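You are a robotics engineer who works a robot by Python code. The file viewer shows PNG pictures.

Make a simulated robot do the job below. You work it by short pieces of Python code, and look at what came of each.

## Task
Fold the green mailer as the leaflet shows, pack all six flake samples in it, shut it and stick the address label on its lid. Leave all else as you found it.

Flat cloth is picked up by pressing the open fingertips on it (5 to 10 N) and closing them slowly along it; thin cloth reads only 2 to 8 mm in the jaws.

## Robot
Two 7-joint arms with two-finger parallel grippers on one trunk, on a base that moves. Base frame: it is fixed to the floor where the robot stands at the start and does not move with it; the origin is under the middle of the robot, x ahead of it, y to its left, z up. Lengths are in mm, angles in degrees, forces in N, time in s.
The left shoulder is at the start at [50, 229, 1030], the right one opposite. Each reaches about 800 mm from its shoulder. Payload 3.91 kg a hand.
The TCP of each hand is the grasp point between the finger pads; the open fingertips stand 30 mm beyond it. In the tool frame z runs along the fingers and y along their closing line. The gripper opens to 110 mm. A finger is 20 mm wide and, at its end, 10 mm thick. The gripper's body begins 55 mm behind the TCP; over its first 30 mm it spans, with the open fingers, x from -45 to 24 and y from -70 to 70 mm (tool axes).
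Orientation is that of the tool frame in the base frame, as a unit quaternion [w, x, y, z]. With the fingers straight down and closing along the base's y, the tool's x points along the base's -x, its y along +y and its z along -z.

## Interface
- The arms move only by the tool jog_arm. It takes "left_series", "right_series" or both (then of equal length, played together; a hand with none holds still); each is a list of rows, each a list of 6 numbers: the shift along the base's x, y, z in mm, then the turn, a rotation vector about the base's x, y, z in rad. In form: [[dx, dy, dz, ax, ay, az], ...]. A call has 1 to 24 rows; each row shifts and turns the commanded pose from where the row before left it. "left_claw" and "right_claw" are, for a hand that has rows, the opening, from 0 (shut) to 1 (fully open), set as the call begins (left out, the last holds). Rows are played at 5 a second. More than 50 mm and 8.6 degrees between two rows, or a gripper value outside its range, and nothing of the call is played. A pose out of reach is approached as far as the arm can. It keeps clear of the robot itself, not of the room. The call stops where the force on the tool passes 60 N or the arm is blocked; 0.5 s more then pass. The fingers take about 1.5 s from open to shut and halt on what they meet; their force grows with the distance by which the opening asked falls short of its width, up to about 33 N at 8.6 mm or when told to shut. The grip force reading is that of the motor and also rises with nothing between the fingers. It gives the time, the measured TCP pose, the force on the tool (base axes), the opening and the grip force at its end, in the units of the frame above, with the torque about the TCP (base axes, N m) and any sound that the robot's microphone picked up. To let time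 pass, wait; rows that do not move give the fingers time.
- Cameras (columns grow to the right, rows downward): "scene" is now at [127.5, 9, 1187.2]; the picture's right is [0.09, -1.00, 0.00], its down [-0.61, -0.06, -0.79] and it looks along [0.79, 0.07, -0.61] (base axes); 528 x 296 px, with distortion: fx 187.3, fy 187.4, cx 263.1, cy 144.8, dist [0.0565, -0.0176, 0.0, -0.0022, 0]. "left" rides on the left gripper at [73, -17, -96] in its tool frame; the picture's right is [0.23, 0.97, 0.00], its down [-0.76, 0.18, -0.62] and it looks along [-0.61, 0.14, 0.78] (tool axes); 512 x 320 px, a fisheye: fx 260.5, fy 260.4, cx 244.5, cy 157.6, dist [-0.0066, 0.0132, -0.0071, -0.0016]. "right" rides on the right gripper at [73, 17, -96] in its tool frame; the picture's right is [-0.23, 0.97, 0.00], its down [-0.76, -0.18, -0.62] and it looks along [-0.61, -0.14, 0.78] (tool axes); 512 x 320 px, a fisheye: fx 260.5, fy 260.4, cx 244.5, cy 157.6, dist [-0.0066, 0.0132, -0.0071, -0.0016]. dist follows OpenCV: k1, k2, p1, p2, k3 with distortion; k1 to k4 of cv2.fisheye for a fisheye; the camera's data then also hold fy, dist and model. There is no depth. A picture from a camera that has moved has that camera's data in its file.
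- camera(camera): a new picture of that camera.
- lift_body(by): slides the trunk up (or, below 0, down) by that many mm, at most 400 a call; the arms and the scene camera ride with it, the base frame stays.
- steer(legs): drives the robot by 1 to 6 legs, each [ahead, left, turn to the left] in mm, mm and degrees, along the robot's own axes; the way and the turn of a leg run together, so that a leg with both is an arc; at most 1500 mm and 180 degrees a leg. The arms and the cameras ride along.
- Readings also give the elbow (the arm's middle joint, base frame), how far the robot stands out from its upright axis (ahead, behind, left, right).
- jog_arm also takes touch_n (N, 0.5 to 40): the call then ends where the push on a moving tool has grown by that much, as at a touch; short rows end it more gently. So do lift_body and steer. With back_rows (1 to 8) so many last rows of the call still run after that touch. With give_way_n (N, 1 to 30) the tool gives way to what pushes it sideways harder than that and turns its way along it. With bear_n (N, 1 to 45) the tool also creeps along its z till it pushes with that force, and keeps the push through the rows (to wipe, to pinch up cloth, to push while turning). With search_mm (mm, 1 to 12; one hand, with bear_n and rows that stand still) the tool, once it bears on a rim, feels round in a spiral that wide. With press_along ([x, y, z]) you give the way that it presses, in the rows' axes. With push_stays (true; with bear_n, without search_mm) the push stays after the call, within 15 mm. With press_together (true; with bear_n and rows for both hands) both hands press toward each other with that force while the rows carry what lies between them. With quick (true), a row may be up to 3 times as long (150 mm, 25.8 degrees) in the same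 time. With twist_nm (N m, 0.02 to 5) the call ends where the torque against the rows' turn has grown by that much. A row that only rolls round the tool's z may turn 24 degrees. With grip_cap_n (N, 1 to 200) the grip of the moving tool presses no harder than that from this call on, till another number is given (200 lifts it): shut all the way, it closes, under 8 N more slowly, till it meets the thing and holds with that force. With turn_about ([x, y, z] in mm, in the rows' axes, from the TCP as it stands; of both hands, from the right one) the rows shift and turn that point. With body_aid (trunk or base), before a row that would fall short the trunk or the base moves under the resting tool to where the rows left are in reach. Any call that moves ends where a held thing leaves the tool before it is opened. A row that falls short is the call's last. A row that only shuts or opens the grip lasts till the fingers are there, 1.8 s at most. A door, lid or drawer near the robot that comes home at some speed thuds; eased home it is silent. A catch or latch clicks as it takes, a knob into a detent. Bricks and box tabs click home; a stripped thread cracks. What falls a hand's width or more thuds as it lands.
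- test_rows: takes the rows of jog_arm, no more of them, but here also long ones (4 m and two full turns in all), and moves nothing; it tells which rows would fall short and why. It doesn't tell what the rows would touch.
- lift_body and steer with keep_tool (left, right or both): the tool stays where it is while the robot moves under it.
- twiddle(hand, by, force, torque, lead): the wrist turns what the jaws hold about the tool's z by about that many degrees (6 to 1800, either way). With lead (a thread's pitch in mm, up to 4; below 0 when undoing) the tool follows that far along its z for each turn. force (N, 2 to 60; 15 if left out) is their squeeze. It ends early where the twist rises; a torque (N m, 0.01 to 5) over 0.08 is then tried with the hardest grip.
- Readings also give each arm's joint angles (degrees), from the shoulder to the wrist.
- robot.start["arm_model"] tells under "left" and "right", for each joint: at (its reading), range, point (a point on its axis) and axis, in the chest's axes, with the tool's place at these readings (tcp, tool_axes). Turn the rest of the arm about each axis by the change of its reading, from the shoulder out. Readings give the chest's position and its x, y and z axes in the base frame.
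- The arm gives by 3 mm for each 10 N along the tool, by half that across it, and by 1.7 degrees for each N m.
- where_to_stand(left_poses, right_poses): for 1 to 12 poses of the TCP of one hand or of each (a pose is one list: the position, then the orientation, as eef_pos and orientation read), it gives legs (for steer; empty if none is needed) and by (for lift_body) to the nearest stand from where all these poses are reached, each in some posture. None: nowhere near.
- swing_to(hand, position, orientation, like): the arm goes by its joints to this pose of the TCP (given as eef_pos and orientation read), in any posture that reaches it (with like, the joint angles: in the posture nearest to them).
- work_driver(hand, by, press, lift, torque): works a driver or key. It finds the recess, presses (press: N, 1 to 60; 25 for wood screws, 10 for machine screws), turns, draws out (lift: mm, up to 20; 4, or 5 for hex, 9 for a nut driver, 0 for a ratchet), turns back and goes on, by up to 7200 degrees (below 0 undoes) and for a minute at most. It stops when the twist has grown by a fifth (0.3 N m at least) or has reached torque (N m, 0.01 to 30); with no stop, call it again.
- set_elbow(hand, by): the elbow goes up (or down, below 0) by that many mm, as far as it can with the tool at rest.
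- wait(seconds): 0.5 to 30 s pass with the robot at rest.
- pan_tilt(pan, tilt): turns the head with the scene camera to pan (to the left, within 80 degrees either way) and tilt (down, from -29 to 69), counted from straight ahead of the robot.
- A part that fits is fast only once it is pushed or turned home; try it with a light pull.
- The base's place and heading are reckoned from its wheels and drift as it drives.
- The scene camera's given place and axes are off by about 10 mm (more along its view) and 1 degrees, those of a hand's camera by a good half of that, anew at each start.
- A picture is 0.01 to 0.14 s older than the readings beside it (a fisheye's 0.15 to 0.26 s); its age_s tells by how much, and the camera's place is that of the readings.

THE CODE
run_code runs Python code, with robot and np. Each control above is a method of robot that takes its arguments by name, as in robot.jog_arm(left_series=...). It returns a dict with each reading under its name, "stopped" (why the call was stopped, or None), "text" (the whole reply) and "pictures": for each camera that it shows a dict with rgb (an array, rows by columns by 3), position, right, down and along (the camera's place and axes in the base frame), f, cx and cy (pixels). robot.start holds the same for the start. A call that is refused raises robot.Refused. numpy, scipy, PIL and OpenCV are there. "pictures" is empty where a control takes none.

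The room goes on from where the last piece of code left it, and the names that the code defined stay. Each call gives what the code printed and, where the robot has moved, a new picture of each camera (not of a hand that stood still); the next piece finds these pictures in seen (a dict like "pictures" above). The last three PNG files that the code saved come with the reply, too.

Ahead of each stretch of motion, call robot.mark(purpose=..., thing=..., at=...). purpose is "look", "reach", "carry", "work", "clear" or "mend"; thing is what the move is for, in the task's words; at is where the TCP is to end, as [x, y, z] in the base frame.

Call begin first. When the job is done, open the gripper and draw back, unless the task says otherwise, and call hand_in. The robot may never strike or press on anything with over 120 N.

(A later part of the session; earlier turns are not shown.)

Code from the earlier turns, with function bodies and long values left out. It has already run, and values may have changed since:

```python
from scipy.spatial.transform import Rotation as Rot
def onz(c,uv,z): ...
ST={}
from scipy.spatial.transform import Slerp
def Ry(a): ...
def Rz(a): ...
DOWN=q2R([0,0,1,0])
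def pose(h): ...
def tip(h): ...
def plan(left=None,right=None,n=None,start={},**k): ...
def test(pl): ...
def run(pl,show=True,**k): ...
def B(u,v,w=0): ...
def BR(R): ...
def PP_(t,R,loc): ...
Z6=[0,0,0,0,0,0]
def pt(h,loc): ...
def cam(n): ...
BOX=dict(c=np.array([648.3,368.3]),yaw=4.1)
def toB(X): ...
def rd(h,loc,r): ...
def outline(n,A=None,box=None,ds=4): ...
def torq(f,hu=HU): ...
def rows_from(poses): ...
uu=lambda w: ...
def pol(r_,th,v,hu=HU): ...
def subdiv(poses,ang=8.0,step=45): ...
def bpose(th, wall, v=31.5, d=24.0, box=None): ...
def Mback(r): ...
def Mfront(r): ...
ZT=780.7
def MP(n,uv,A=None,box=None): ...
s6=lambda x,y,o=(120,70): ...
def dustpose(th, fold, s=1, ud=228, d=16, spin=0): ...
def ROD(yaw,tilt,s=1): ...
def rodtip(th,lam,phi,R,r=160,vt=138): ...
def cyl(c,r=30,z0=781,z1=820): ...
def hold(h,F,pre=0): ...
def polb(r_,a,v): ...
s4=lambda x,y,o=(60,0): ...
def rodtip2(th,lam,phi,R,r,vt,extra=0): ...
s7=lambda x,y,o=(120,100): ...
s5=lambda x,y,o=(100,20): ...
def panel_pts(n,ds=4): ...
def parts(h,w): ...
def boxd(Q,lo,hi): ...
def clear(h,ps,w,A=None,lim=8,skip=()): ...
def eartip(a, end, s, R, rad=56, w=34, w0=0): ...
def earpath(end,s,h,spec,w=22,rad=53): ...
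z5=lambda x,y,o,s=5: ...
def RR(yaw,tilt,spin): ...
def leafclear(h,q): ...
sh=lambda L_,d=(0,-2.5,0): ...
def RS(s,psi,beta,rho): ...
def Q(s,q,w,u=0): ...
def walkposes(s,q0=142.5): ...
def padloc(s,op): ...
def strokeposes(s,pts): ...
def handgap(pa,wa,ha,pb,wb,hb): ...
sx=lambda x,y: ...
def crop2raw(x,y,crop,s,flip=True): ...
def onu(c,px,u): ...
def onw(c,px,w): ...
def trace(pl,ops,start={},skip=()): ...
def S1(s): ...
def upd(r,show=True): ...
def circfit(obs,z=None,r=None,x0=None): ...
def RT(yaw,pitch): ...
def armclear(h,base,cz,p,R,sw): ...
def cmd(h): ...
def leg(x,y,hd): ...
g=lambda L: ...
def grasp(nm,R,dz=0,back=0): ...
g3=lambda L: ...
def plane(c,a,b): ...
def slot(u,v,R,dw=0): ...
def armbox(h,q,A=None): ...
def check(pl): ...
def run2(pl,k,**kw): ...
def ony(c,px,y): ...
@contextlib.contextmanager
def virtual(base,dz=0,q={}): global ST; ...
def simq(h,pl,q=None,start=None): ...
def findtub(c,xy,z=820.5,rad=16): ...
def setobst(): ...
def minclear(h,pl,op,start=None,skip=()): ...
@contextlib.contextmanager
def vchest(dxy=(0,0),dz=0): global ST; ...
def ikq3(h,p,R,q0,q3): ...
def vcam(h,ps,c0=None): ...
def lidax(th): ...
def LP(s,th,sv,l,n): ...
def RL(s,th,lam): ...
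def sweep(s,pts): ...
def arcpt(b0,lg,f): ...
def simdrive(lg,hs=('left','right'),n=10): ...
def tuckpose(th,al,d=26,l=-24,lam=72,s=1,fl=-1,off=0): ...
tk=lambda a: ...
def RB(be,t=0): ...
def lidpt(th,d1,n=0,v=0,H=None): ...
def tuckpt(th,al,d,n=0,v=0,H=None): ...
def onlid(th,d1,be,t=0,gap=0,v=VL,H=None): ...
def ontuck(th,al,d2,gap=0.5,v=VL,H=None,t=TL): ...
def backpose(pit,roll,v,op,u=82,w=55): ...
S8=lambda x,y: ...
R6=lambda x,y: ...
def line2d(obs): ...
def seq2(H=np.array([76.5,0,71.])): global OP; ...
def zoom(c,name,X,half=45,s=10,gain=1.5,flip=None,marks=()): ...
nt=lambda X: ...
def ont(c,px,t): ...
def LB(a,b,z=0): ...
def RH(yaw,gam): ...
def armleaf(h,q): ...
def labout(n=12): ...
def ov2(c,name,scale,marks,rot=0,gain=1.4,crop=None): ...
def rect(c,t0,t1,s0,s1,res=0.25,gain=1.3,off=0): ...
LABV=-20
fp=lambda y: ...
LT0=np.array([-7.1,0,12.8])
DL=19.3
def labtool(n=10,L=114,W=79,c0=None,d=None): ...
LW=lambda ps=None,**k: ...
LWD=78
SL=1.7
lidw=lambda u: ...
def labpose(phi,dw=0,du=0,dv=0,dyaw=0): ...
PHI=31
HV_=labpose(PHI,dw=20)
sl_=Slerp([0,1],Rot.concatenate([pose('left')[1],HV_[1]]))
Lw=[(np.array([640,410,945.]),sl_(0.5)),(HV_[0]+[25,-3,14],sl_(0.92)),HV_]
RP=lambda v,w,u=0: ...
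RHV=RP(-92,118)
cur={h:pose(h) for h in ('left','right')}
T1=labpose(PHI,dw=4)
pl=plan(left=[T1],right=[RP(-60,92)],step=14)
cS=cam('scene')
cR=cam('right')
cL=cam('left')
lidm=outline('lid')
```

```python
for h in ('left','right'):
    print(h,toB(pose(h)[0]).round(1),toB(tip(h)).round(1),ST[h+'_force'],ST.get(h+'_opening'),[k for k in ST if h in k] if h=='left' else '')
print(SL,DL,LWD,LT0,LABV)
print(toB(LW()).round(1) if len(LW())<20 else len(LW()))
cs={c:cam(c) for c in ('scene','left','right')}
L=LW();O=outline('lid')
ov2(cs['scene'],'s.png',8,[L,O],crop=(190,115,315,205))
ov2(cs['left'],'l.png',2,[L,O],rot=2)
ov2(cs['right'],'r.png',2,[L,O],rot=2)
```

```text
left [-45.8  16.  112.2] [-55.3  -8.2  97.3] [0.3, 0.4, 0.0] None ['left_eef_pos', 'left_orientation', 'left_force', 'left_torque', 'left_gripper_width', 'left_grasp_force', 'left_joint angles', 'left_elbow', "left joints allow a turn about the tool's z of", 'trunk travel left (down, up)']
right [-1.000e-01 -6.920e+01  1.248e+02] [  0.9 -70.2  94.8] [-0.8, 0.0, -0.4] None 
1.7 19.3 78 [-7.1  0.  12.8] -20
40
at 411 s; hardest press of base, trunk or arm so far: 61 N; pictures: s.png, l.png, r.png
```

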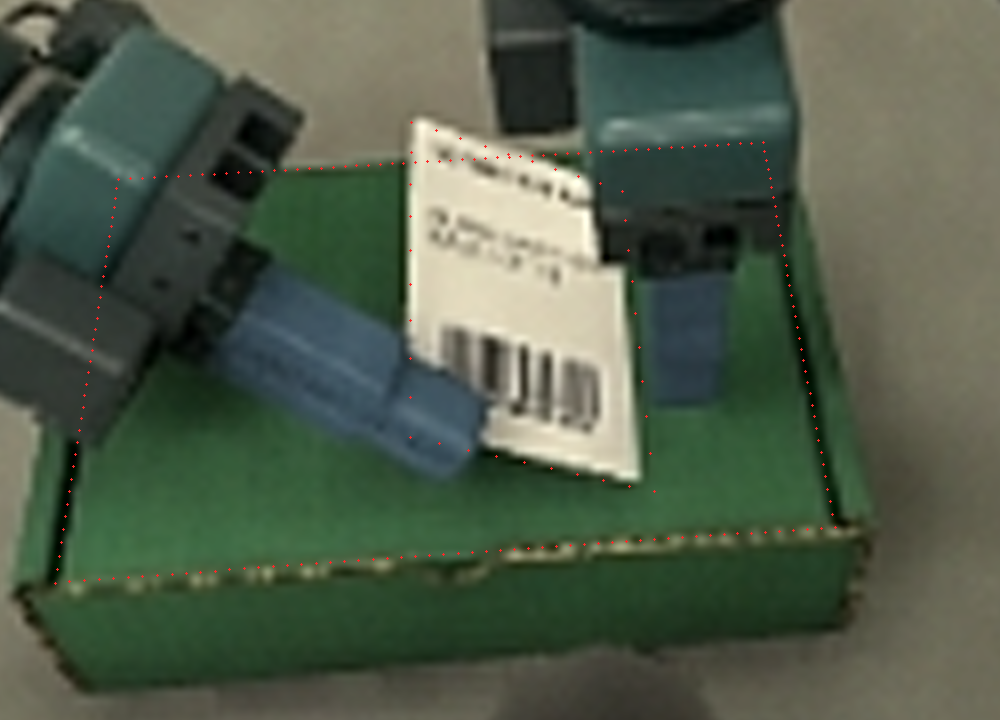

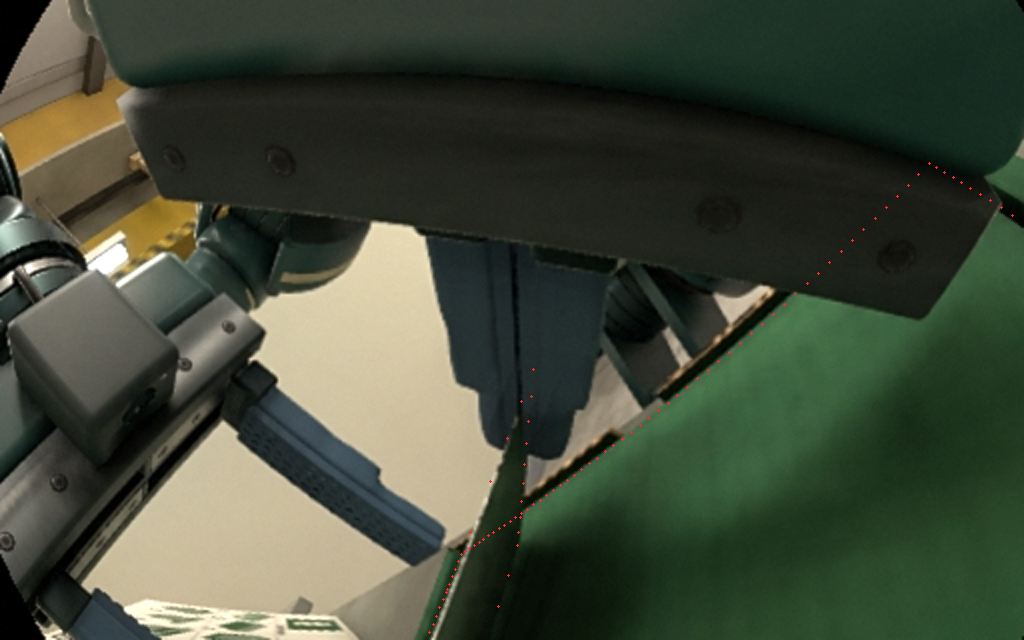

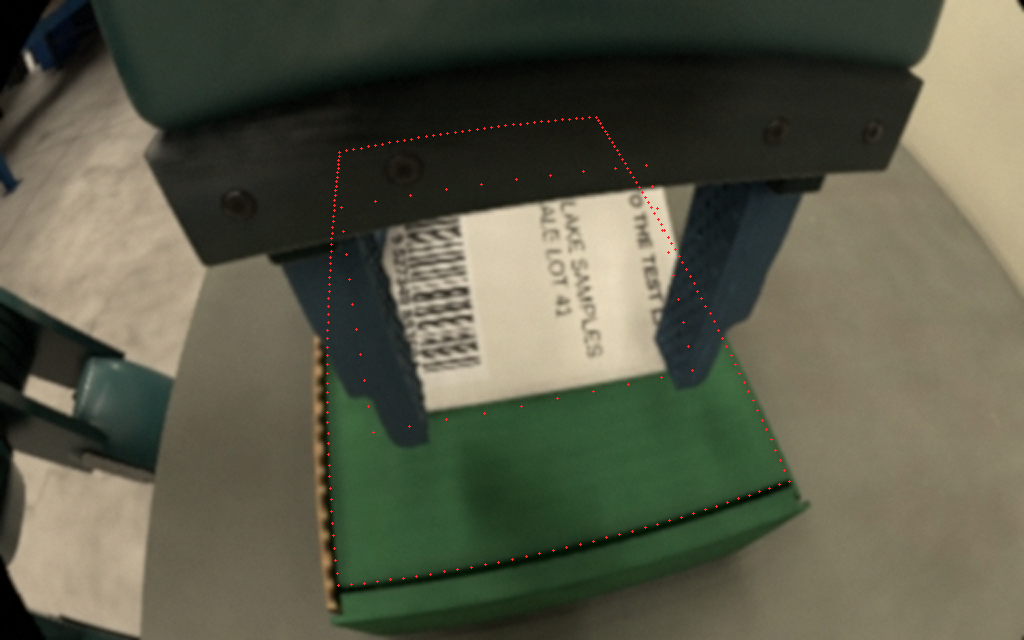

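```python
print(ST['left_gripper_width'],ST['right_gripper_width'])
for v,w in ((-51,82),(-51,74),(-51,70)):
    p=RP(v,w)
    print(v,w,handgap(p,70,'right',pose('left'),0,'left'))
    # label vs right gripper parts
    L=LW(n=20); Y=p[1].inv().apply(L-p[0])
    print({n:round(boxd(Y,*b).min(),1) for n,b in parts('right',70).items()})
print(parts('right',70))
print(toB(LW(n=2)).round(1))
pl=plan(right=[RP(-51,82)],step=10)
print(len(pl['right_series']),np.round(pl['right_series'],2));test(pl)
```

```text
0.0 70.0
-51 82 (28, ('bump', 'body'))
{'tip+': np.float64(13.4), 'tip-': np.float64(14.8), 'fin+': np.float64(29.0), 'fin-': np.float64(29.5), 'body': np.float64(69.5), 'bump': np.float64(63.0), 'cam': np.float64(134.5), 'wrist': np.float64(123.0)}
-51 74 (27, ('bump', 'body'))
{'tip+': np.float64(6.7), 'tip-': np.float64(6.8), 'fin+': np.float64(22.3), 'fin-': np.float64(23.0), 'body': np.float64(62.7), 'bump': np.float64(55.4), 'cam': np.float64(127.7), 'wrist': np.float64(115.1)}
-51 70 (27, ('bump', 'body'))
{'tip+': np.float64(2.7), 'tip-': np.float64(2.8), 'fin+': np.float64(19.0), 'fin-': np.float64(19.9), 'body': np.float64(59.3), 'bump': np.float64(51.6), 'cam': np.float64(124.3), 'wrist': np.float64(111.2)}
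{'tip+': ((-10, 35.0, 5), (10, 45.0, 30)), 'tip-': ((-10, -45.0, 5), (10, -35.0, 30)), 'fin+': ((-10, 35.0, -55), (10, 51.0, 5)), 'fin-': ((-10, -51.0, -55), (10, -35.0, 5)), 'body': ((-27, -70, -120), (25, 70, -55)), 'bump': ((-47, -35, -125), (-20, 35, -58)), 'cam': ((40, -2, -150), (103, 42, -88)), 'wrist': ((-48, -48, -240), (48, 48, -120))}
[[-56.6   7.7 106.8]
 [ 57.3   7.6 110.1]
 [ 57.3   7.6 110.1]
 [ 58.5 -60.   69.2]
 [ 58.5 -60.   69.2]
 [-55.5 -59.9  65.9]
 [-55.5 -59.9  65.9]
 [-56.6   7.7 106.8]]
3 [[-0.36  2.29 -3.12 -0.    0.   -0.  ]
 [-0.72  4.59 -6.24 -0.    0.   -0.  ]
 [-0.36  2.29 -3.12 -0.    0.   -0.  ]]
3 rows: every row is in reach
at 411 s; hardest press of base, trunk or arm so far: 61 N; pictures: scene
```

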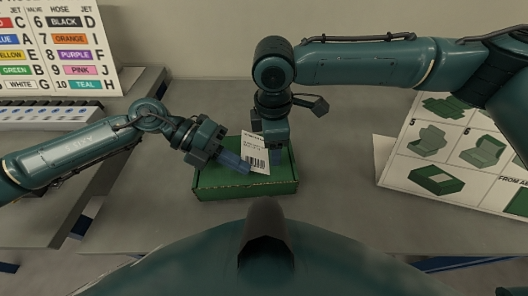

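```python
robot.mark(purpose='work',thing='address label (pin its edge on the lid)',at=[float(x) for x in RP(-51,72)[0]])
rows=pl['right_series']+[[0,0,-2,0,0,0]]*8
r=upd(robot.jog_arm(right_series=rows,touch_n=2),False)
rd('right',[-10,0,30],r);print(ST['left_force'],ST['left_torque'],ST['right_torque'])
print(r['text'][:1500])
```

```text
>> stopped: stopped in row 8 (right hand): the force on the tool changed by as much as was asked; the commanded pose now lies on the row's line, as far along as the tool got
right pt [ -0.71 -48.97  74.5 ] F(box) [ 0.2 -1.5  0.4] stop
[0.9, 1.2, 1.3] [-0.01, -0.03, 0.04] [-0.03, -0.04, -0.06]
t: 412.9
left_eef_pos: [505.5, 455.1, 893.0]
left_orientation: [0.487, 0.864, -0.057, -0.116]
left_force: [0.9, 1.2, 1.3]
left_torque: [-0.01, -0.03, 0.04]
left_gripper_width: 0.0
left_grasp_force: 30.6
left_joint angles: [48.4, 50.9, -62.0, 115.2, -64.3, 59.6, 36.3]
left_elbow: [371.7, 851.5, 972.1]
right_eef_pos: [555.0, 384.5, 885.5]
right_orientation: [-0.001, 0.733, -0.68, 0.024]
right_force: [0.3, -1.5, 0.4]
right_torque: [-0.03, -0.04, -0.06]
right_gripper_width: 70.0
right_grasp_force: 0.1
right_joint angles: [87.2, 17.5, -92.1, 104.8, 84.5, -89.5, -6.7]
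right_elbow: [515.3, 91.4, 1089.5]
right joints allow a turn about the tool's z of: [180.0, -160.0]
trunk travel left (down, up): [-323.0, 180.0]
robot x, y, heading: [161.4, 393.9, 0.1]
stands out: [469.0, 295.0, 528.0, 354.0]
chest position: [163.3, 393.2, 1104.5]
chest axes: [[1.0, 0.0022, 0.0001], [-0.0022, 1.0, 0.0001], [-0.0001, -0.0001, 1.0]]
head pan, tilt: [0.0, 52.0]
hardest press of base, trunk or arm so far: 61 N
stops so far: 2
stopped in row 8 (right hand): the force on the tool changed by as much as was asked; the commanded pose now lies on the row's line, as far along as the tool got
at 413 s; hardest press of base, trunk or arm so far: 61 N; pictures: scene, right
```

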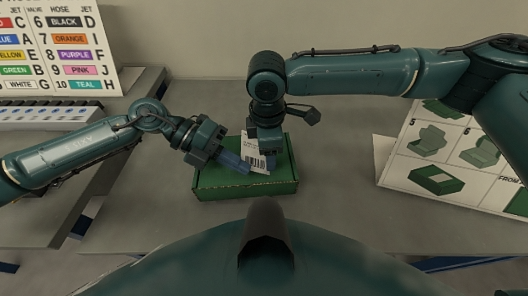

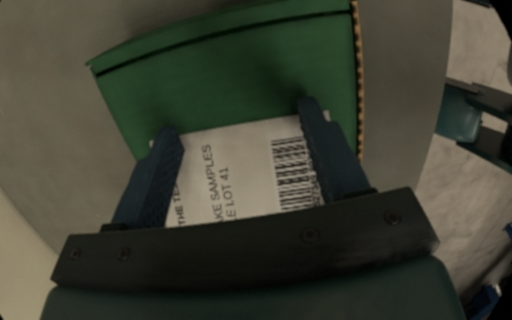

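```python
r=upd(robot.jog_arm(right_series=[Z6]*4,bear_n=3,press_along=[0,0,-1],push_stays=True),False)
rd('right',[-10,0,30],r);print(ST['left_force'],ST['left_torque'],ST['right_torque'],toB(pose('left')[0]).round(1))
cs={c:cam(c) for c in ('scene','left','right')}
L=LW();O=outline('lid')
ov2(cs['scene'],'s.png',8,[L,O],crop=(190,115,315,205))
ov2(cs['left'],'l.png',2,[L,O],rot=2)
ov2(cs['right'],'r.png',2,[L,O],rot=2)
```

```text
right pt [ -0.63 -48.88  74.3 ] F(box) [-0.5 -1.   2.4] 
[0.8, -0.1, 0.6] [0.02, -0.05, 0.02] [0.02, -0.07, 0.0] [-46.   16.1 112.1]
at 414 s; hardest press of base, trunk or arm so far: 61 N; pictures: scene, s.png, l.png, r.png
```

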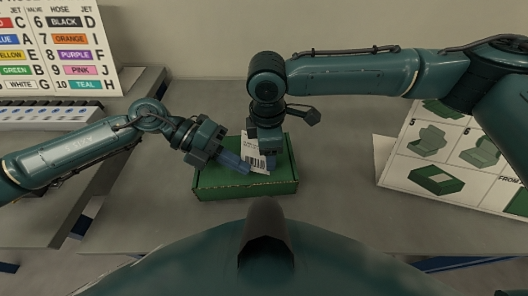

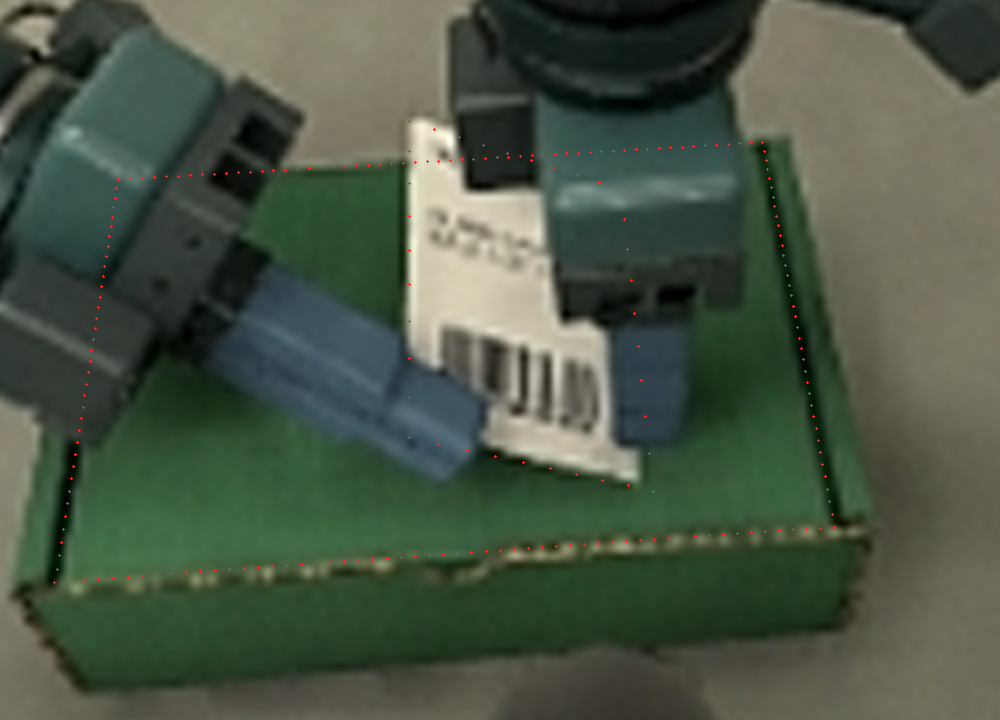

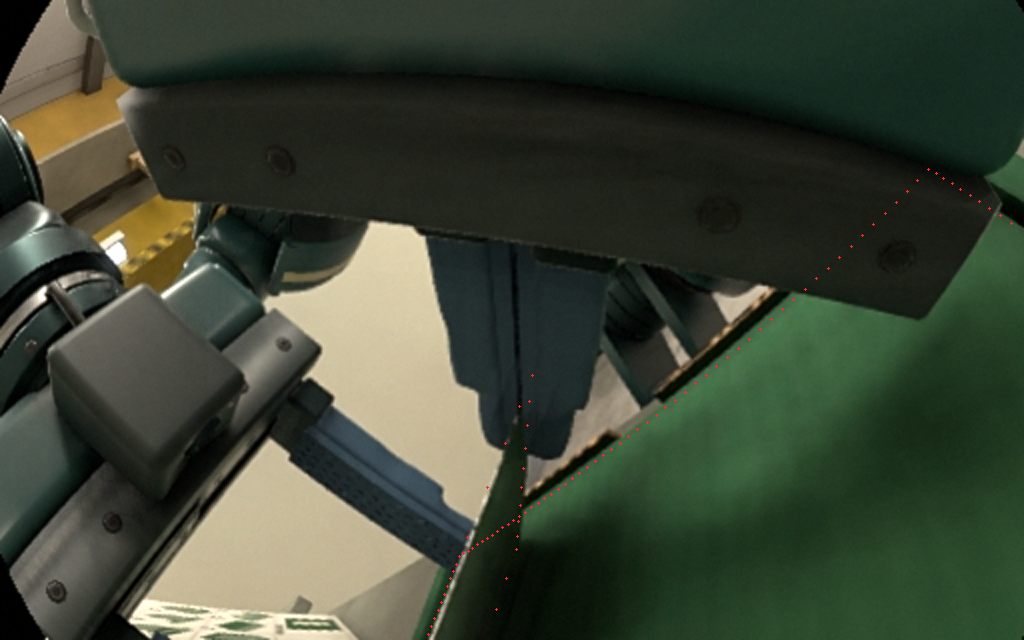

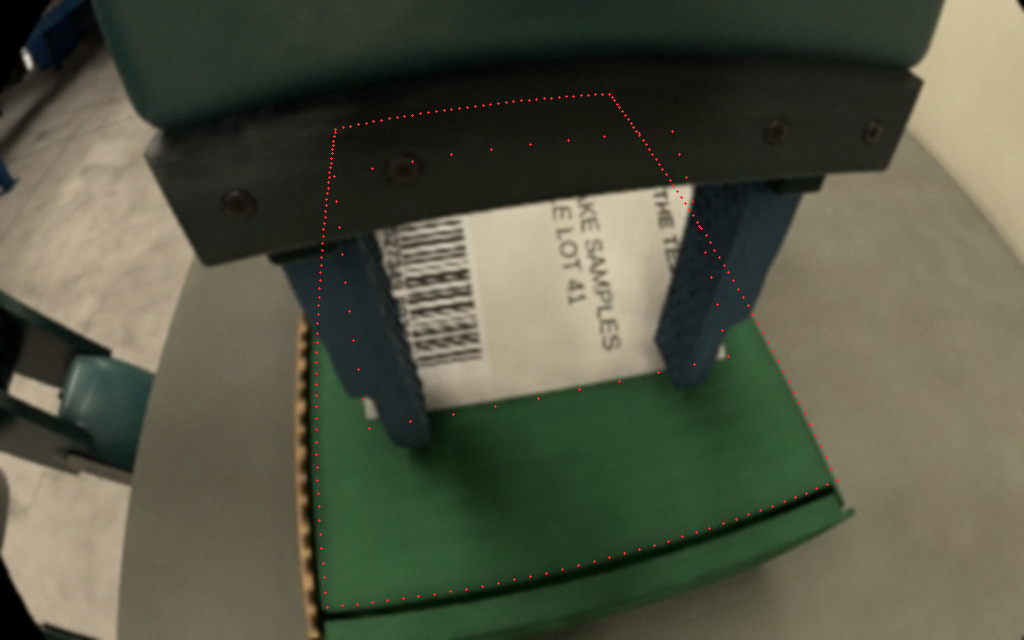

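```python
p,R=pose('left')
d=-R.apply([0,0,1])
print(Rz(-BOX['yaw']).apply(d).round(2))
dB=Rz(BOX['yaw']).apply([0,np.cos(np.radians(31)),np.sin(np.radians(31))])
dd=(d+dB);dd/=np.linalg.norm(dd)
steps=[0,0,3,5,6,7,9,12,12,6]
rows=[list(map(float,np.r_[dd*s,0,0,0])) for s in steps]
pl={'left_series':rows}
test(pl)
print(minclear('left',pl,10))
print(toB(p+dd*sum(steps)).round(1))
```

```text
[0.31 0.81 0.5 ]
10 rows: every row is in reach
{'front': 20, 'lid': 6, 'tuck': 19, 'efL': 18, 'outL': 17, 'strL': 13, 'inL': 13, 'dustL': 16}
[-36.5  66.6 143. ]
at 414 s; hardest press of base, trunk or arm so far: 61 N; pictures: scene
```

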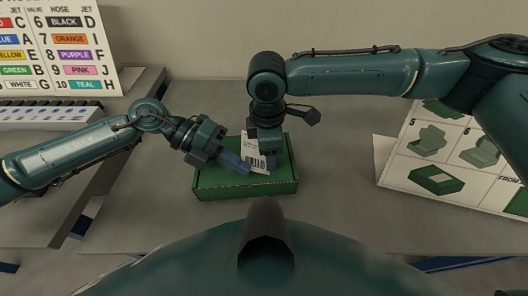

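```python
robot.mark(purpose='clear',thing='address label',at=[float(x) for x in p+dd*sum(steps)])
r=upd(robot.jog_arm(left_series=rows,left_claw=10/110),False)
rd('right',[-10,0,30],r);print(ST['left_force'],ST['left_gripper_width'],toB(pose('left')[0]).round(1))
cs={c:cam(c) for c in ('scene','left','right')}
def labflat(u0=0,v0=-20,l=114,W=78,n=10):
    c=[(-l/2,-W/2),(l/2,-W/2),(l/2,W/2),(-l/2,W/2),(-l/2,-W/2)];P=[]
    for a,b in zip(c[:-1],c[1:]):
        for t in np.linspace(0,1,n):
            u=u0+a[0]+t*(b[0]-a[0]);v=v0+a[1]+t*(b[1]-a[1]);P.append(B(u,v,lidw(u)))
    return np.array(P)
L=labflat();O=outline('lid')
ov2(cs['scene'],'s.png',8,[L,O],crop=(190,115,315,205))
ov2(cs['left'],'l.png',2,[L,O],rot=2)
ov2(cs['right'],'r.png',2,[L,O],rot=2)
```

```text
right pt [ -1.08 -49.3   69.51] F(box) [ 0.7 -0.9  4.6] 
[0.3, -0.8, 0.2] 10.1 [-37.4  65.4 141.4]
at 417 s; hardest press of base, trunk or arm so far: 61 N; pictures: scene, right, left, s.png, l.png, r.png
```

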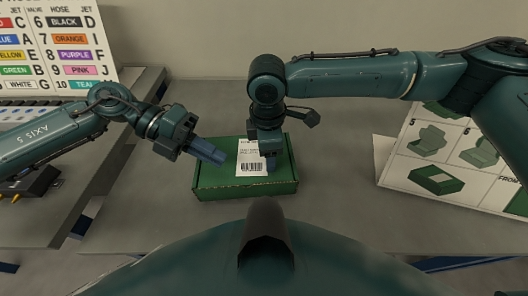

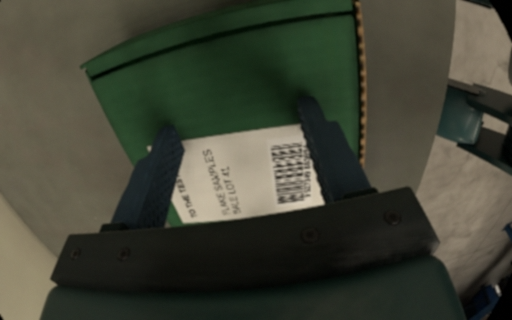

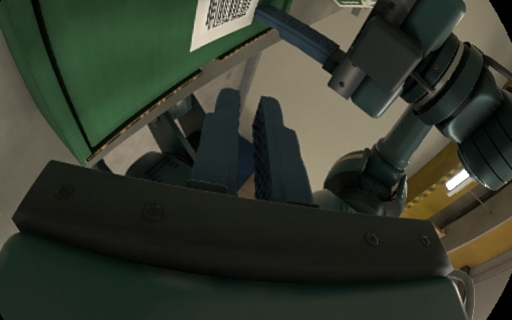

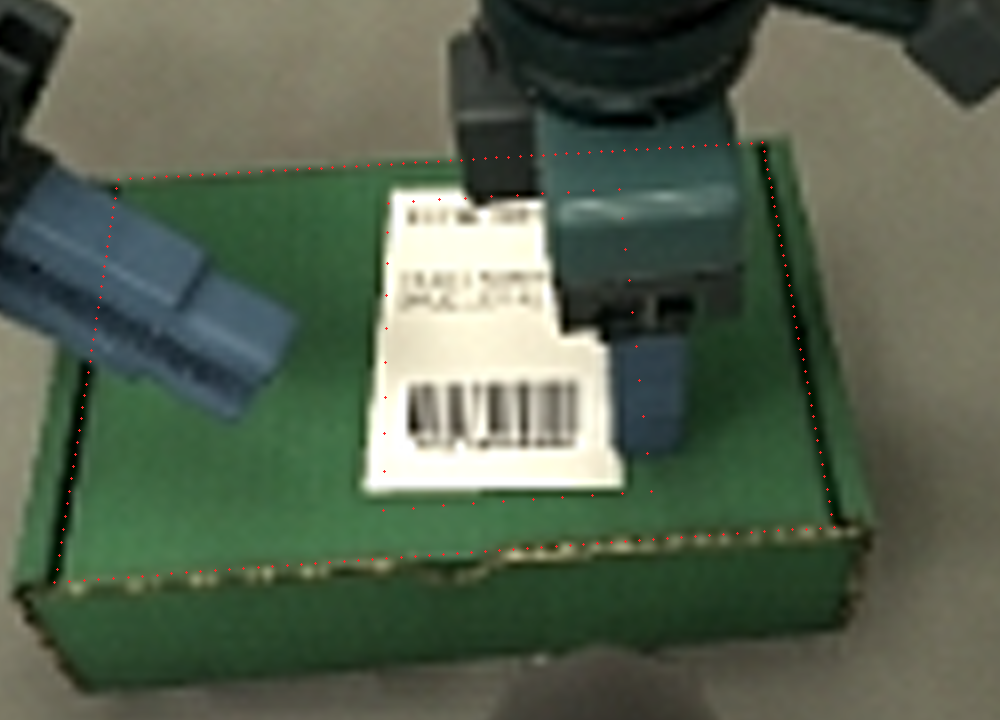

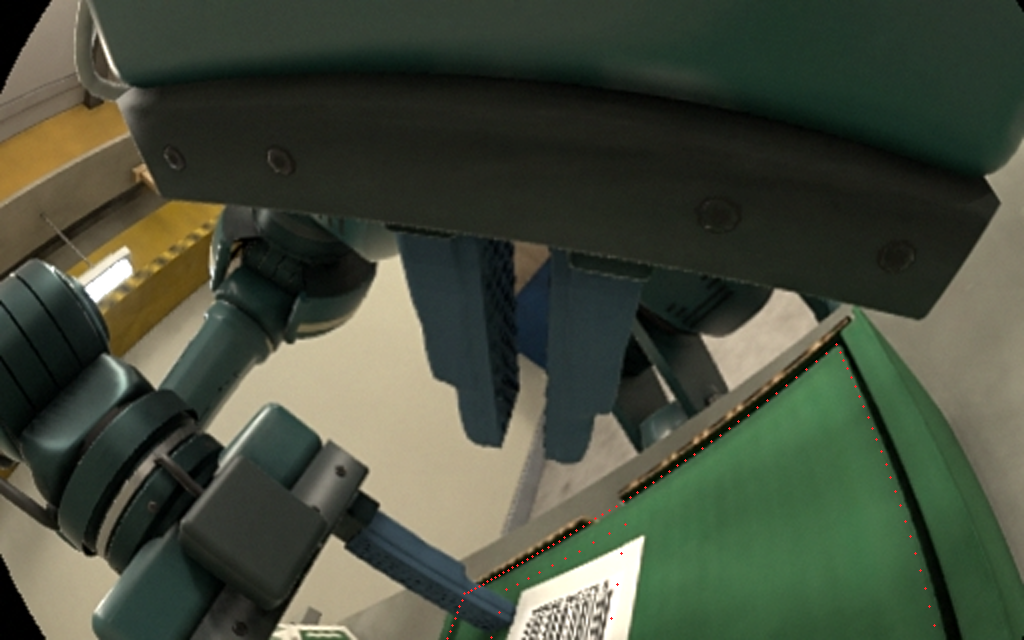

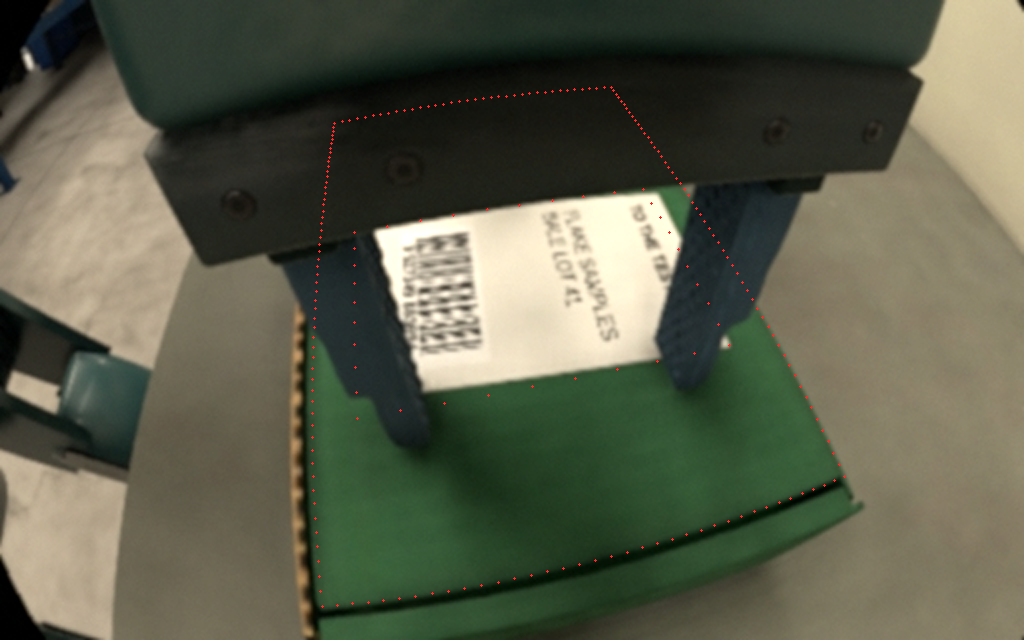

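```python
def sc(x,y): return (190+x/8-.5,115+y/8-.5)
def hc(x,y): return ((1023-x)/2-.25,(639-y)/2-.25)
def onlid(c,px):
    w=70
    for i in range(4):
        X=onz(c,px,ZT+w); X=np.array(X).reshape(-1)[:3]; b=toB(X); w=lidw(b[0])+0.5
    return b.round(1)
for nm,px in (('FL',(362,492)),('BL',(391,189)),('FR',(624,489))):
    print('scene',nm,onlid(cs['scene'],sc(*px)))
for nm,px in (('lidFL',(55,588)),('lidBL',(118,180)),('lidFR',(832,528)),('lidBR',(763,143))):
    print('scene',nm,onlid(cs['scene'],sc(*px)))
print('left FL',onlid(cs['left'],hc(644,537)))
for px in ((730,347),(660,359),(425,391),(660,192)):
    print('right',px,onlid(cs['right'],hc(*px)))
for px in ((322,607),(840,480)):
    print('right lid',px,onlid(cs['right'],hc(*px)))
```

```text
(c, px, w)
scene FL [-50.9  25.3  69.3]
scene BL [62.6 18.  72.6]
scene FR [-55.8 -51.   69.1]
scene lidFL [-73.9 109.6  68.6]
scene lidBL [ 73.4 109.8  73. ]
scene lidFR [ -72.5 -109.4   68.6]
scene lidBR [  73.3 -110.2   73. ]
left FL [-45.3  30.4  69.4]
right (730, 347) [ 56.6 -60.   72.5]
right (660, 359) [ 32.7 -58.8  71.8]
right (425, 391) [-36.5 -54.4  69.7]
right (660, 192) [62.9 15.7 72.7]
right lid (322, 607) [ -70.7 -111.    68.7]
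right lid (840, 480) [  71.8 -111.4   72.9]
at 417 s; hardest press of base, trunk or arm so far: 61 N; pictures: none, as the robot has not moved
```

```python
LC=np.array([3.3,-16.6]);LY=-3.7
robot.mark(purpose='work',thing='address label (press it on)',at=[float(x) for x in pose('right')[0]])
r=upd(robot.jog_arm(right_series=[Z6]*5,bear_n=12,press_along=[0,0,-1]),False)
rd('right',[-10,0,30],r);print(ST['right_force'],ST['right_torque'])
print([l for l in r['text'].split('\n') if not l.startswith(('left','right_','chest','trunk','robot','stands','head'))])
cs={c:cam(c) for c in ('scene','left','right')}
def labflat(u0=3.3,v0=-16.6,yaw=-3.7,l=114,W=77,n=10):
    c=[(-l/2,-W/2),(l/2,-W/2),(l/2,W/2),(-l/2,W/2),(-l/2,-W/2)];P=[]
    for a,b in zip(c[:-1],c[1:]):
        for t in np.linspace(0,1,n):
            q=Rz(yaw).apply([a[0]+t*(b[0]-a[0]),a[1]+t*(b[1]-a[1]),0]);u=u0+q[0];v=v0+q[1];P.append(B(u,v,lidw(u)+.5))
    return np.array(P)
L=labflat();O=outline('lid')
ov2(cs['scene'],'s.png',8,[L,O],crop=(190,115,315,205))
ov2(cs['left'],'l.png',2,[L,O],rot=2)
ov2(cs['right'],'r.png',2,[L,O],rot=2)
```

```text
right pt [ -1.02 -49.27  69.22] F(box) [-0.4 -1.9 10.5] 
[-0.7, -1.0, 10.9] [-0.02, 0.09, 0.01]
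['t: 418.6', "right joints allow a turn about the tool's z of: [180.0, -160.0]", 'hardest press of base, trunk or arm so far: 61 N', 'stops so far: 2']
at 419 s; hardest press of base, trunk or arm so far: 61 N; pictures: scene, s.png, l.png, r.png
```

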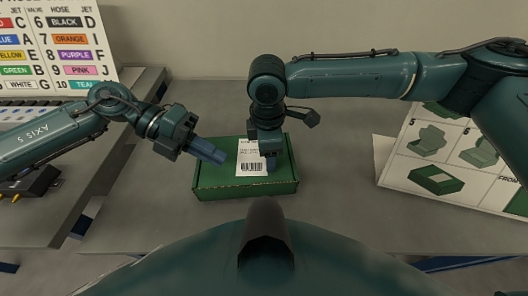

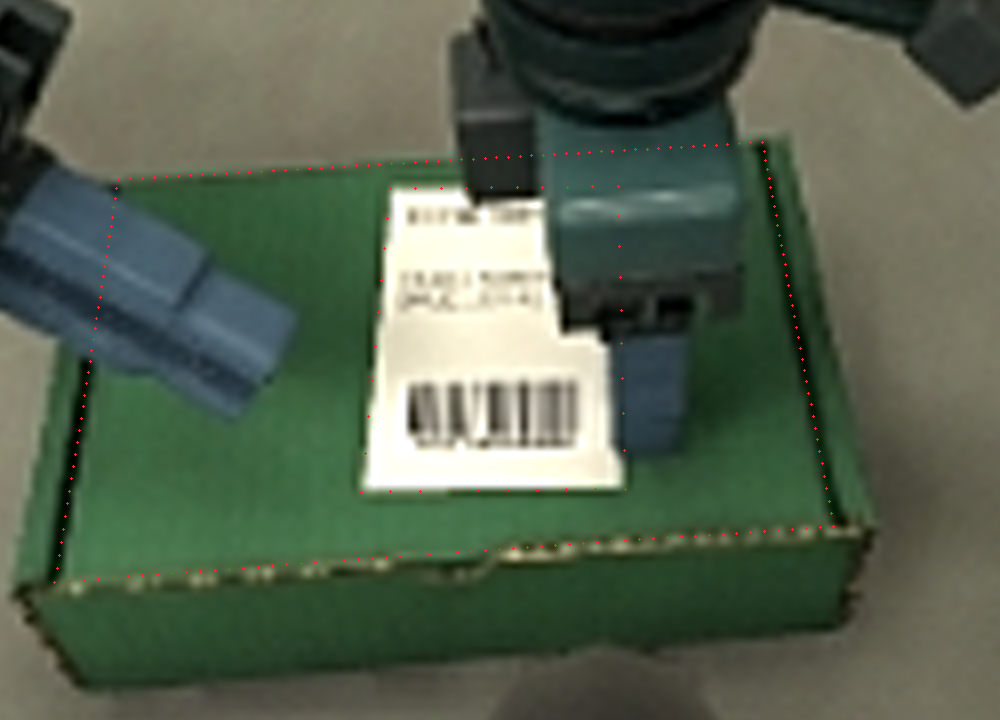

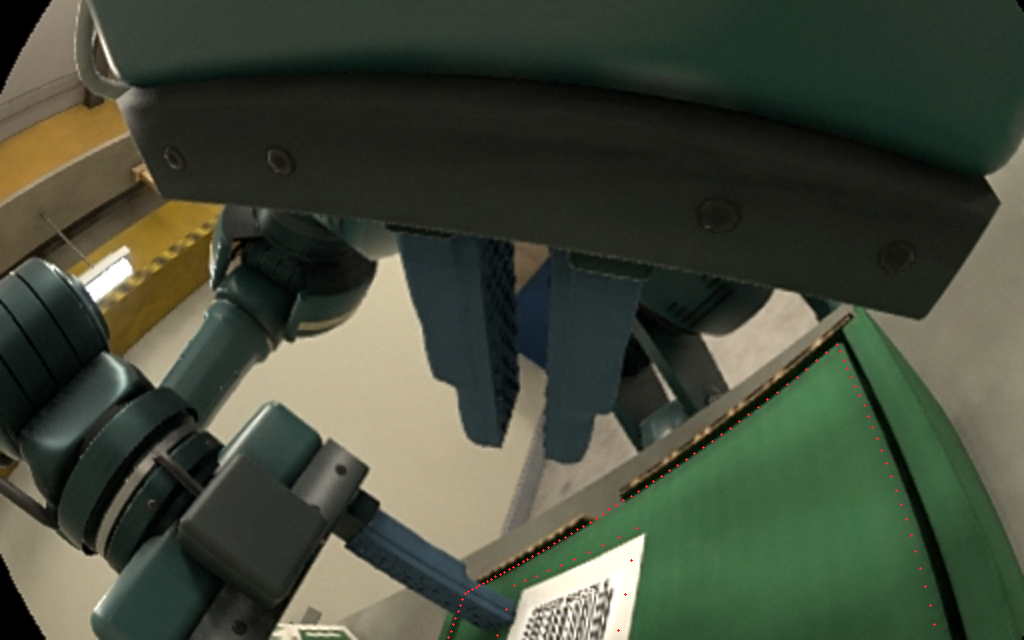

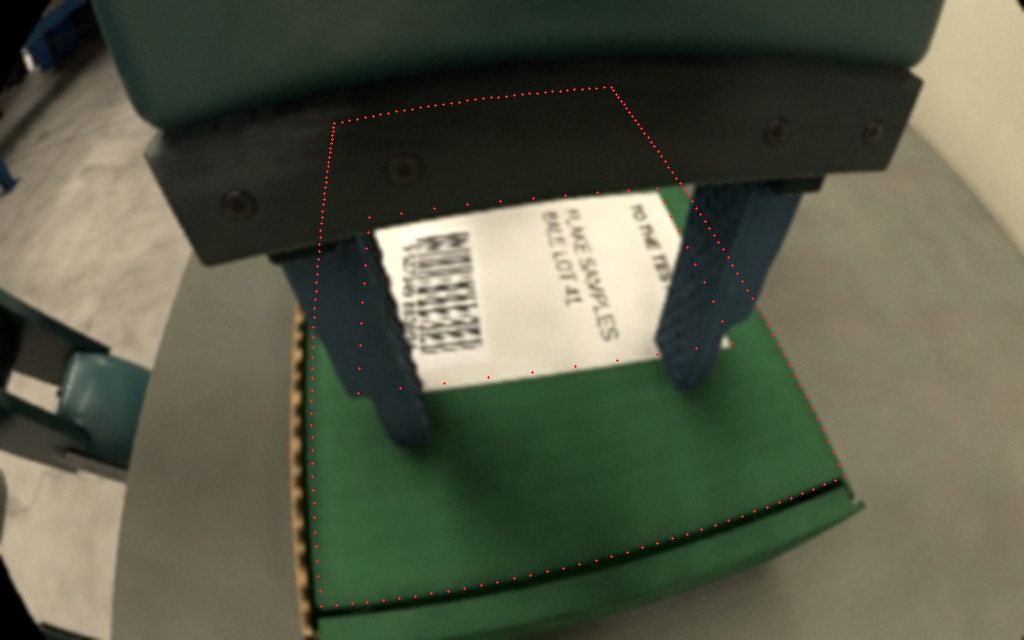

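```python
pL,RL=pose('left')
Lend=(B(-40,165,235),RL)
st={'right':cmd('right')}
print(toB(st['right'][0]).round(1))
def RQ(u,v,w): return PP_(B(u,v,w),BR(Rz(LY)*Ry(-SL)*Rz(90)*DOWN),[0,0,30])
Rw=[RQ(-1,-57,82),RQ(2,-25,90),RQ(4.5,5,86),RQ(4.7,7,76)]
pl=plan(left=[Lend],right=Rw,start=st,step=22)
n=len(pl['left_series']);print(n)
test(pl)
pa,Ra=pose('left');pb,Rb=st['right']
for a,b in zip(pl['left_series'],pl['right_series']):
    pa=pa+a[:3];Ra=Rot.from_rotvec(a[3:])*Ra;pb=pb+b[:3];Rb=Rot.from_rotvec(b[3:])*Rb
    print(toB(pa).round(),toB(pb+Rb.apply([0,0,30])).round(),handgap((pb,Rb),70,'right',(pa,Ra),110,'left'))
print(minclear('left',pl,110))
try: check(pl)
except Exception as e: print('check',e)
```

```text
[ -1.6 -57.9  94. ]
8
8 rows: every row is in reach
[-37.  72. 148.] [ -1. -58.  71.] (20, ('bump', 'tip+'))
[-38.  87. 162.] [ -1. -56.  83.] (33, ('bump', 'tip+'))
[-38. 101. 175.] [  0. -44.  88.] (35, ('bump', 'tip+'))
[-39. 115. 188.] [  2. -31.  90.] (36, ('wrist', 'tip+'))
[-39. 129. 202.] [  3. -17.  90.] (35, ('wrist', 'tip+'))
[-39. 144. 215.] [ 4. -4. 89.] (36, ('wrist', 'tip+'))
[-40. 158. 228.] [ 5.  6. 83.] (40, ('wrist', 'tip+'))
[-40. 165. 235.] [ 5.  7. 76.] (47, ('wrist', 'tip+'))
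{'front': 22, 'lid': 4, 'tuck': 18, 'efL': 18, 'outL': 16, 'strL': 13, 'inL': 13, 'dustL': 15}
left arm-box 117
right arm-box 185
left q_end [ 53.  75. -47. 114. -39.  80.  28.] maxerr 0.001 elbow [ 297.  917. 1058.] leaflet clear (arm,hand) [559 387]
right q_end [ 87.   6. -91.  95.  85. -89.  -2.] maxerr 0.001 elbow [ 523.  150. 1088.] leaflet clear (arm,hand) [ 91 213]
8 rows: every row is in reach
at 419 s; hardest press of base, trunk or arm so far: 61 N; pictures: scene
```

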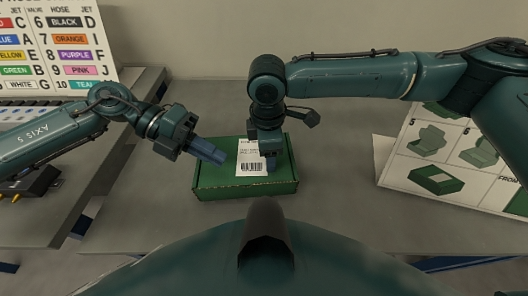

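```python
robot.mark(purpose='work',thing='address label (press it on)',at=[float(x) for x in RQ(4.7,7,70)[0]])
r=run(pl,show=False,left_claw=1.0)
if not r['stopped']:
    r=upd(robot.jog_arm(right_series=[[0,0,-2.5,0,0,0]]*5,touch_n=4),False);rd('right',[0,0,30],r)
    r=upd(robot.jog_arm(right_series=[Z6]*5,bear_n=12,press_along=[0,0,-1]),False);rd('right',[0,0,30],r)
print(ST['right_force'],ST['right_torque'],ST['left_force'],ST['left_gripper_width'])
cs={c:cam(c) for c in ('scene','left','right')}
L=labflat();O=outline('lid')
ov2(cs['scene'],'s.png',8,[L,O],crop=(190,115,315,205))
ov2(cs['left'],'l.png',2,[L,O],rot=2)
ov2(cs['right'],'r.png',2,[L,O],rot=2)
```

```text
>> stopped: stopped in row 5 (right hand): the force on the tool changed by as much as was asked; the commanded pose now lies on the row's line, as far along as the tool got
right pt [ 2.9   5.73 70.61] F(box) [ 0.4 -0.4  1.9] stop
right pt [ 2.99  5.81 70.22] F(box) [-0.8 -1.7 10.8] 
[-0.1, -2.4, 12.0] [0.0, 0.0, 0.0] [-0.2, 0.1, -0.8] 110.1
at 424 s; hardest press of base, trunk or arm so far: 61 N; pictures: scene, right, left, s.png, l.png, r.png
```

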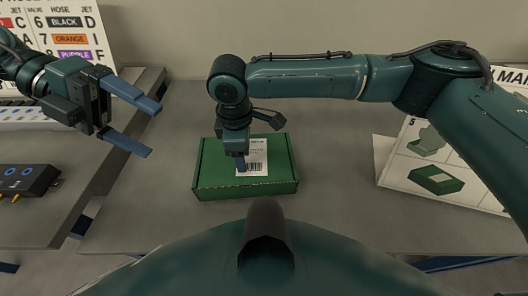

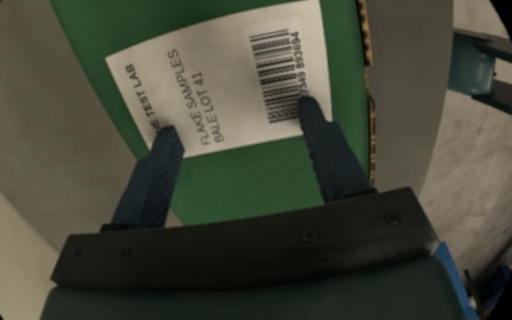

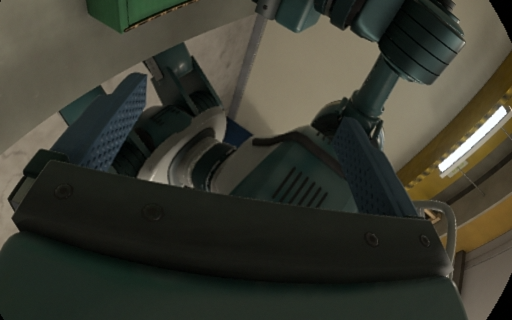

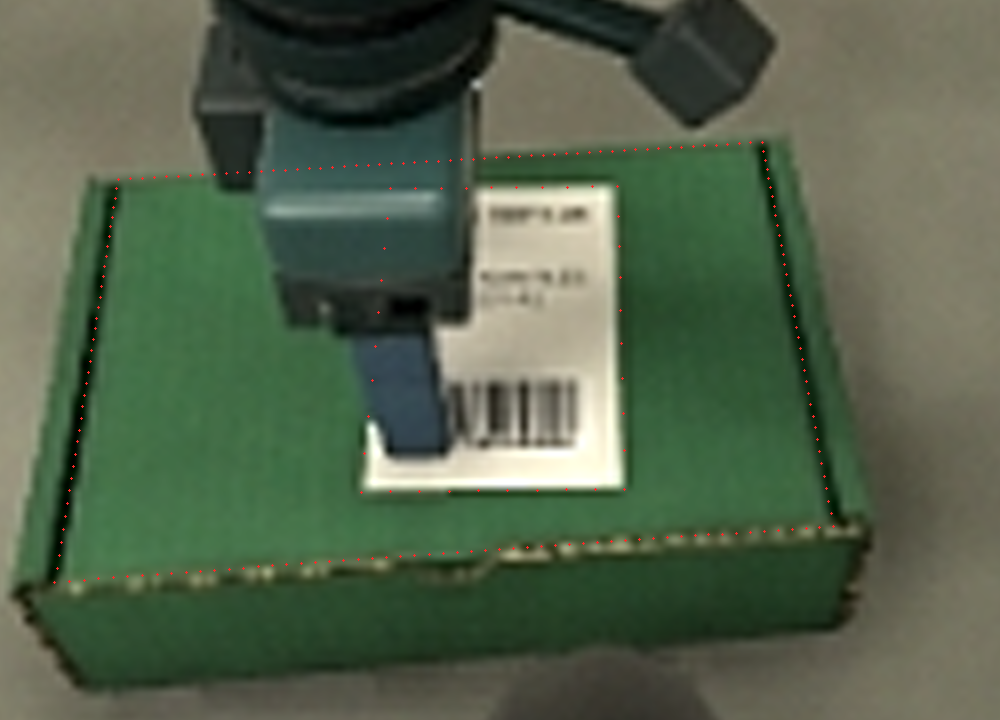

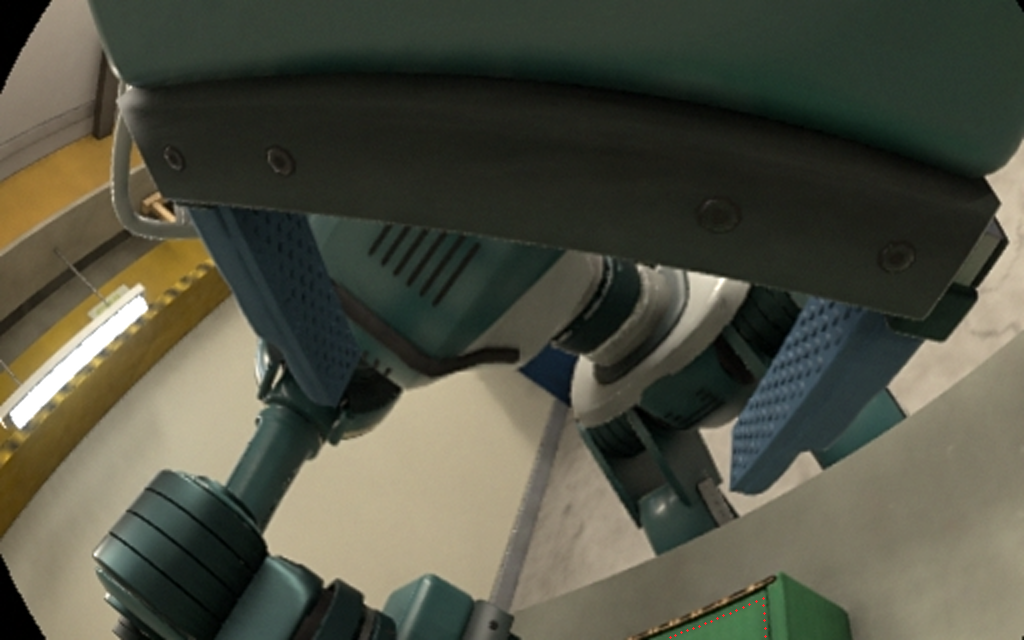

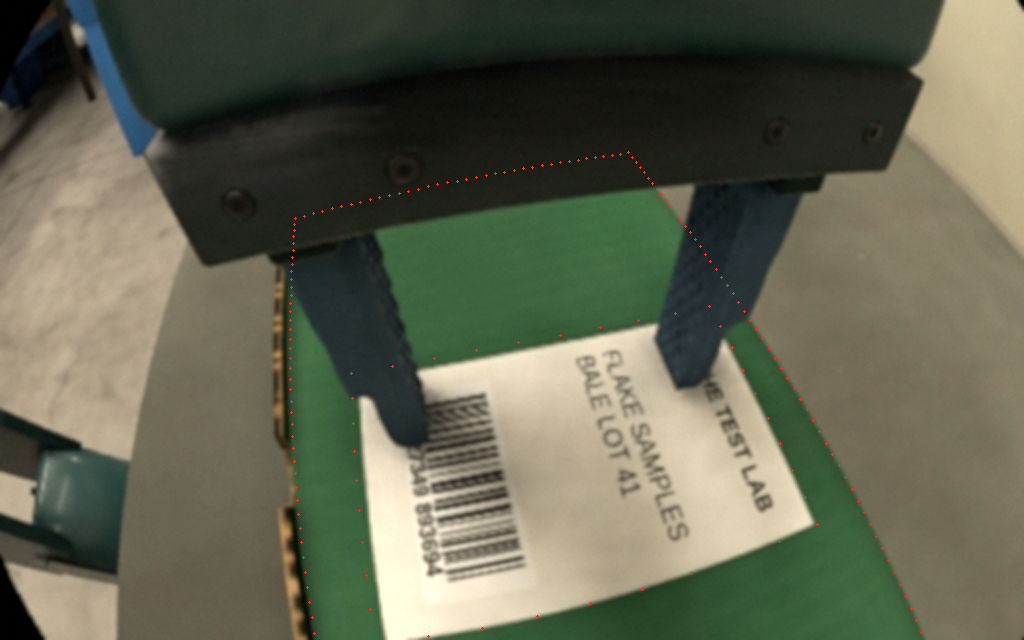

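```python
def dab(u,v,op,F=12):
    robot.mark(purpose='work',thing='address label (press it on)',at=[float(x) for x in RQ(u,v,70.3)[0]])
    r=upd(robot.jog_arm(right_series=[[0,0,6,0,0,0],[0,0,6,0,0,0]]),False)
    t=toB(tip('right'))
    pl=plan(right=[RQ((t[0]+u)/2,(t[1]+v)/2,83),RQ(u,v,80),RQ(u,v,75)],n=6)
    r=run(pl,show=False,right_claw=op/110)
    if r['stopped']: return r
    print('width',ST['right_gripper_width'],toB(tip('right')).round(1))
    r=upd(robot.jog_arm(right_series=[[0,0,-2.5,0,0,0]]*5,touch_n=4),False);rd('right',[0,0,30],r)
    r=upd(robot.jog_arm(right_series=[Z6]*5,bear_n=F,press_along=[0,0,-1]),False);rd('right',[0,0,30],r)
    print(ST['right_force'],ST['right_torque'])
    return r
r=dab(3.5,-16,6)
cs={c:cam(c) for c in ('scene','right')}
ov2(cs['scene'],'s.png',8,[L,O],crop=(190,115,315,205))
ov2(cs['right'],'r.png',2,[L,O],rot=2)
```

```text
width 5.3 [  4.4 -14.9  75.2]
  >> stopped: stopped in row 5 (right hand): the force on the tool changed by as much as was asked; the commanded pose now lies on the row's line, as far along as the tool got
right pt [  4.46 -15.95  69.11] F(box) [0.9 0.3 0.9] stop
right pt [  4.49 -15.92  68.82] F(box) [-0.4  0.5 10.5] 
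[0.4, 0.1, 12.2] [0.0, 0.05, 0.01]
at 429 s; hardest press of base, trunk or arm so far: 61 N; pictures: scene, right, s.png, r.png
```

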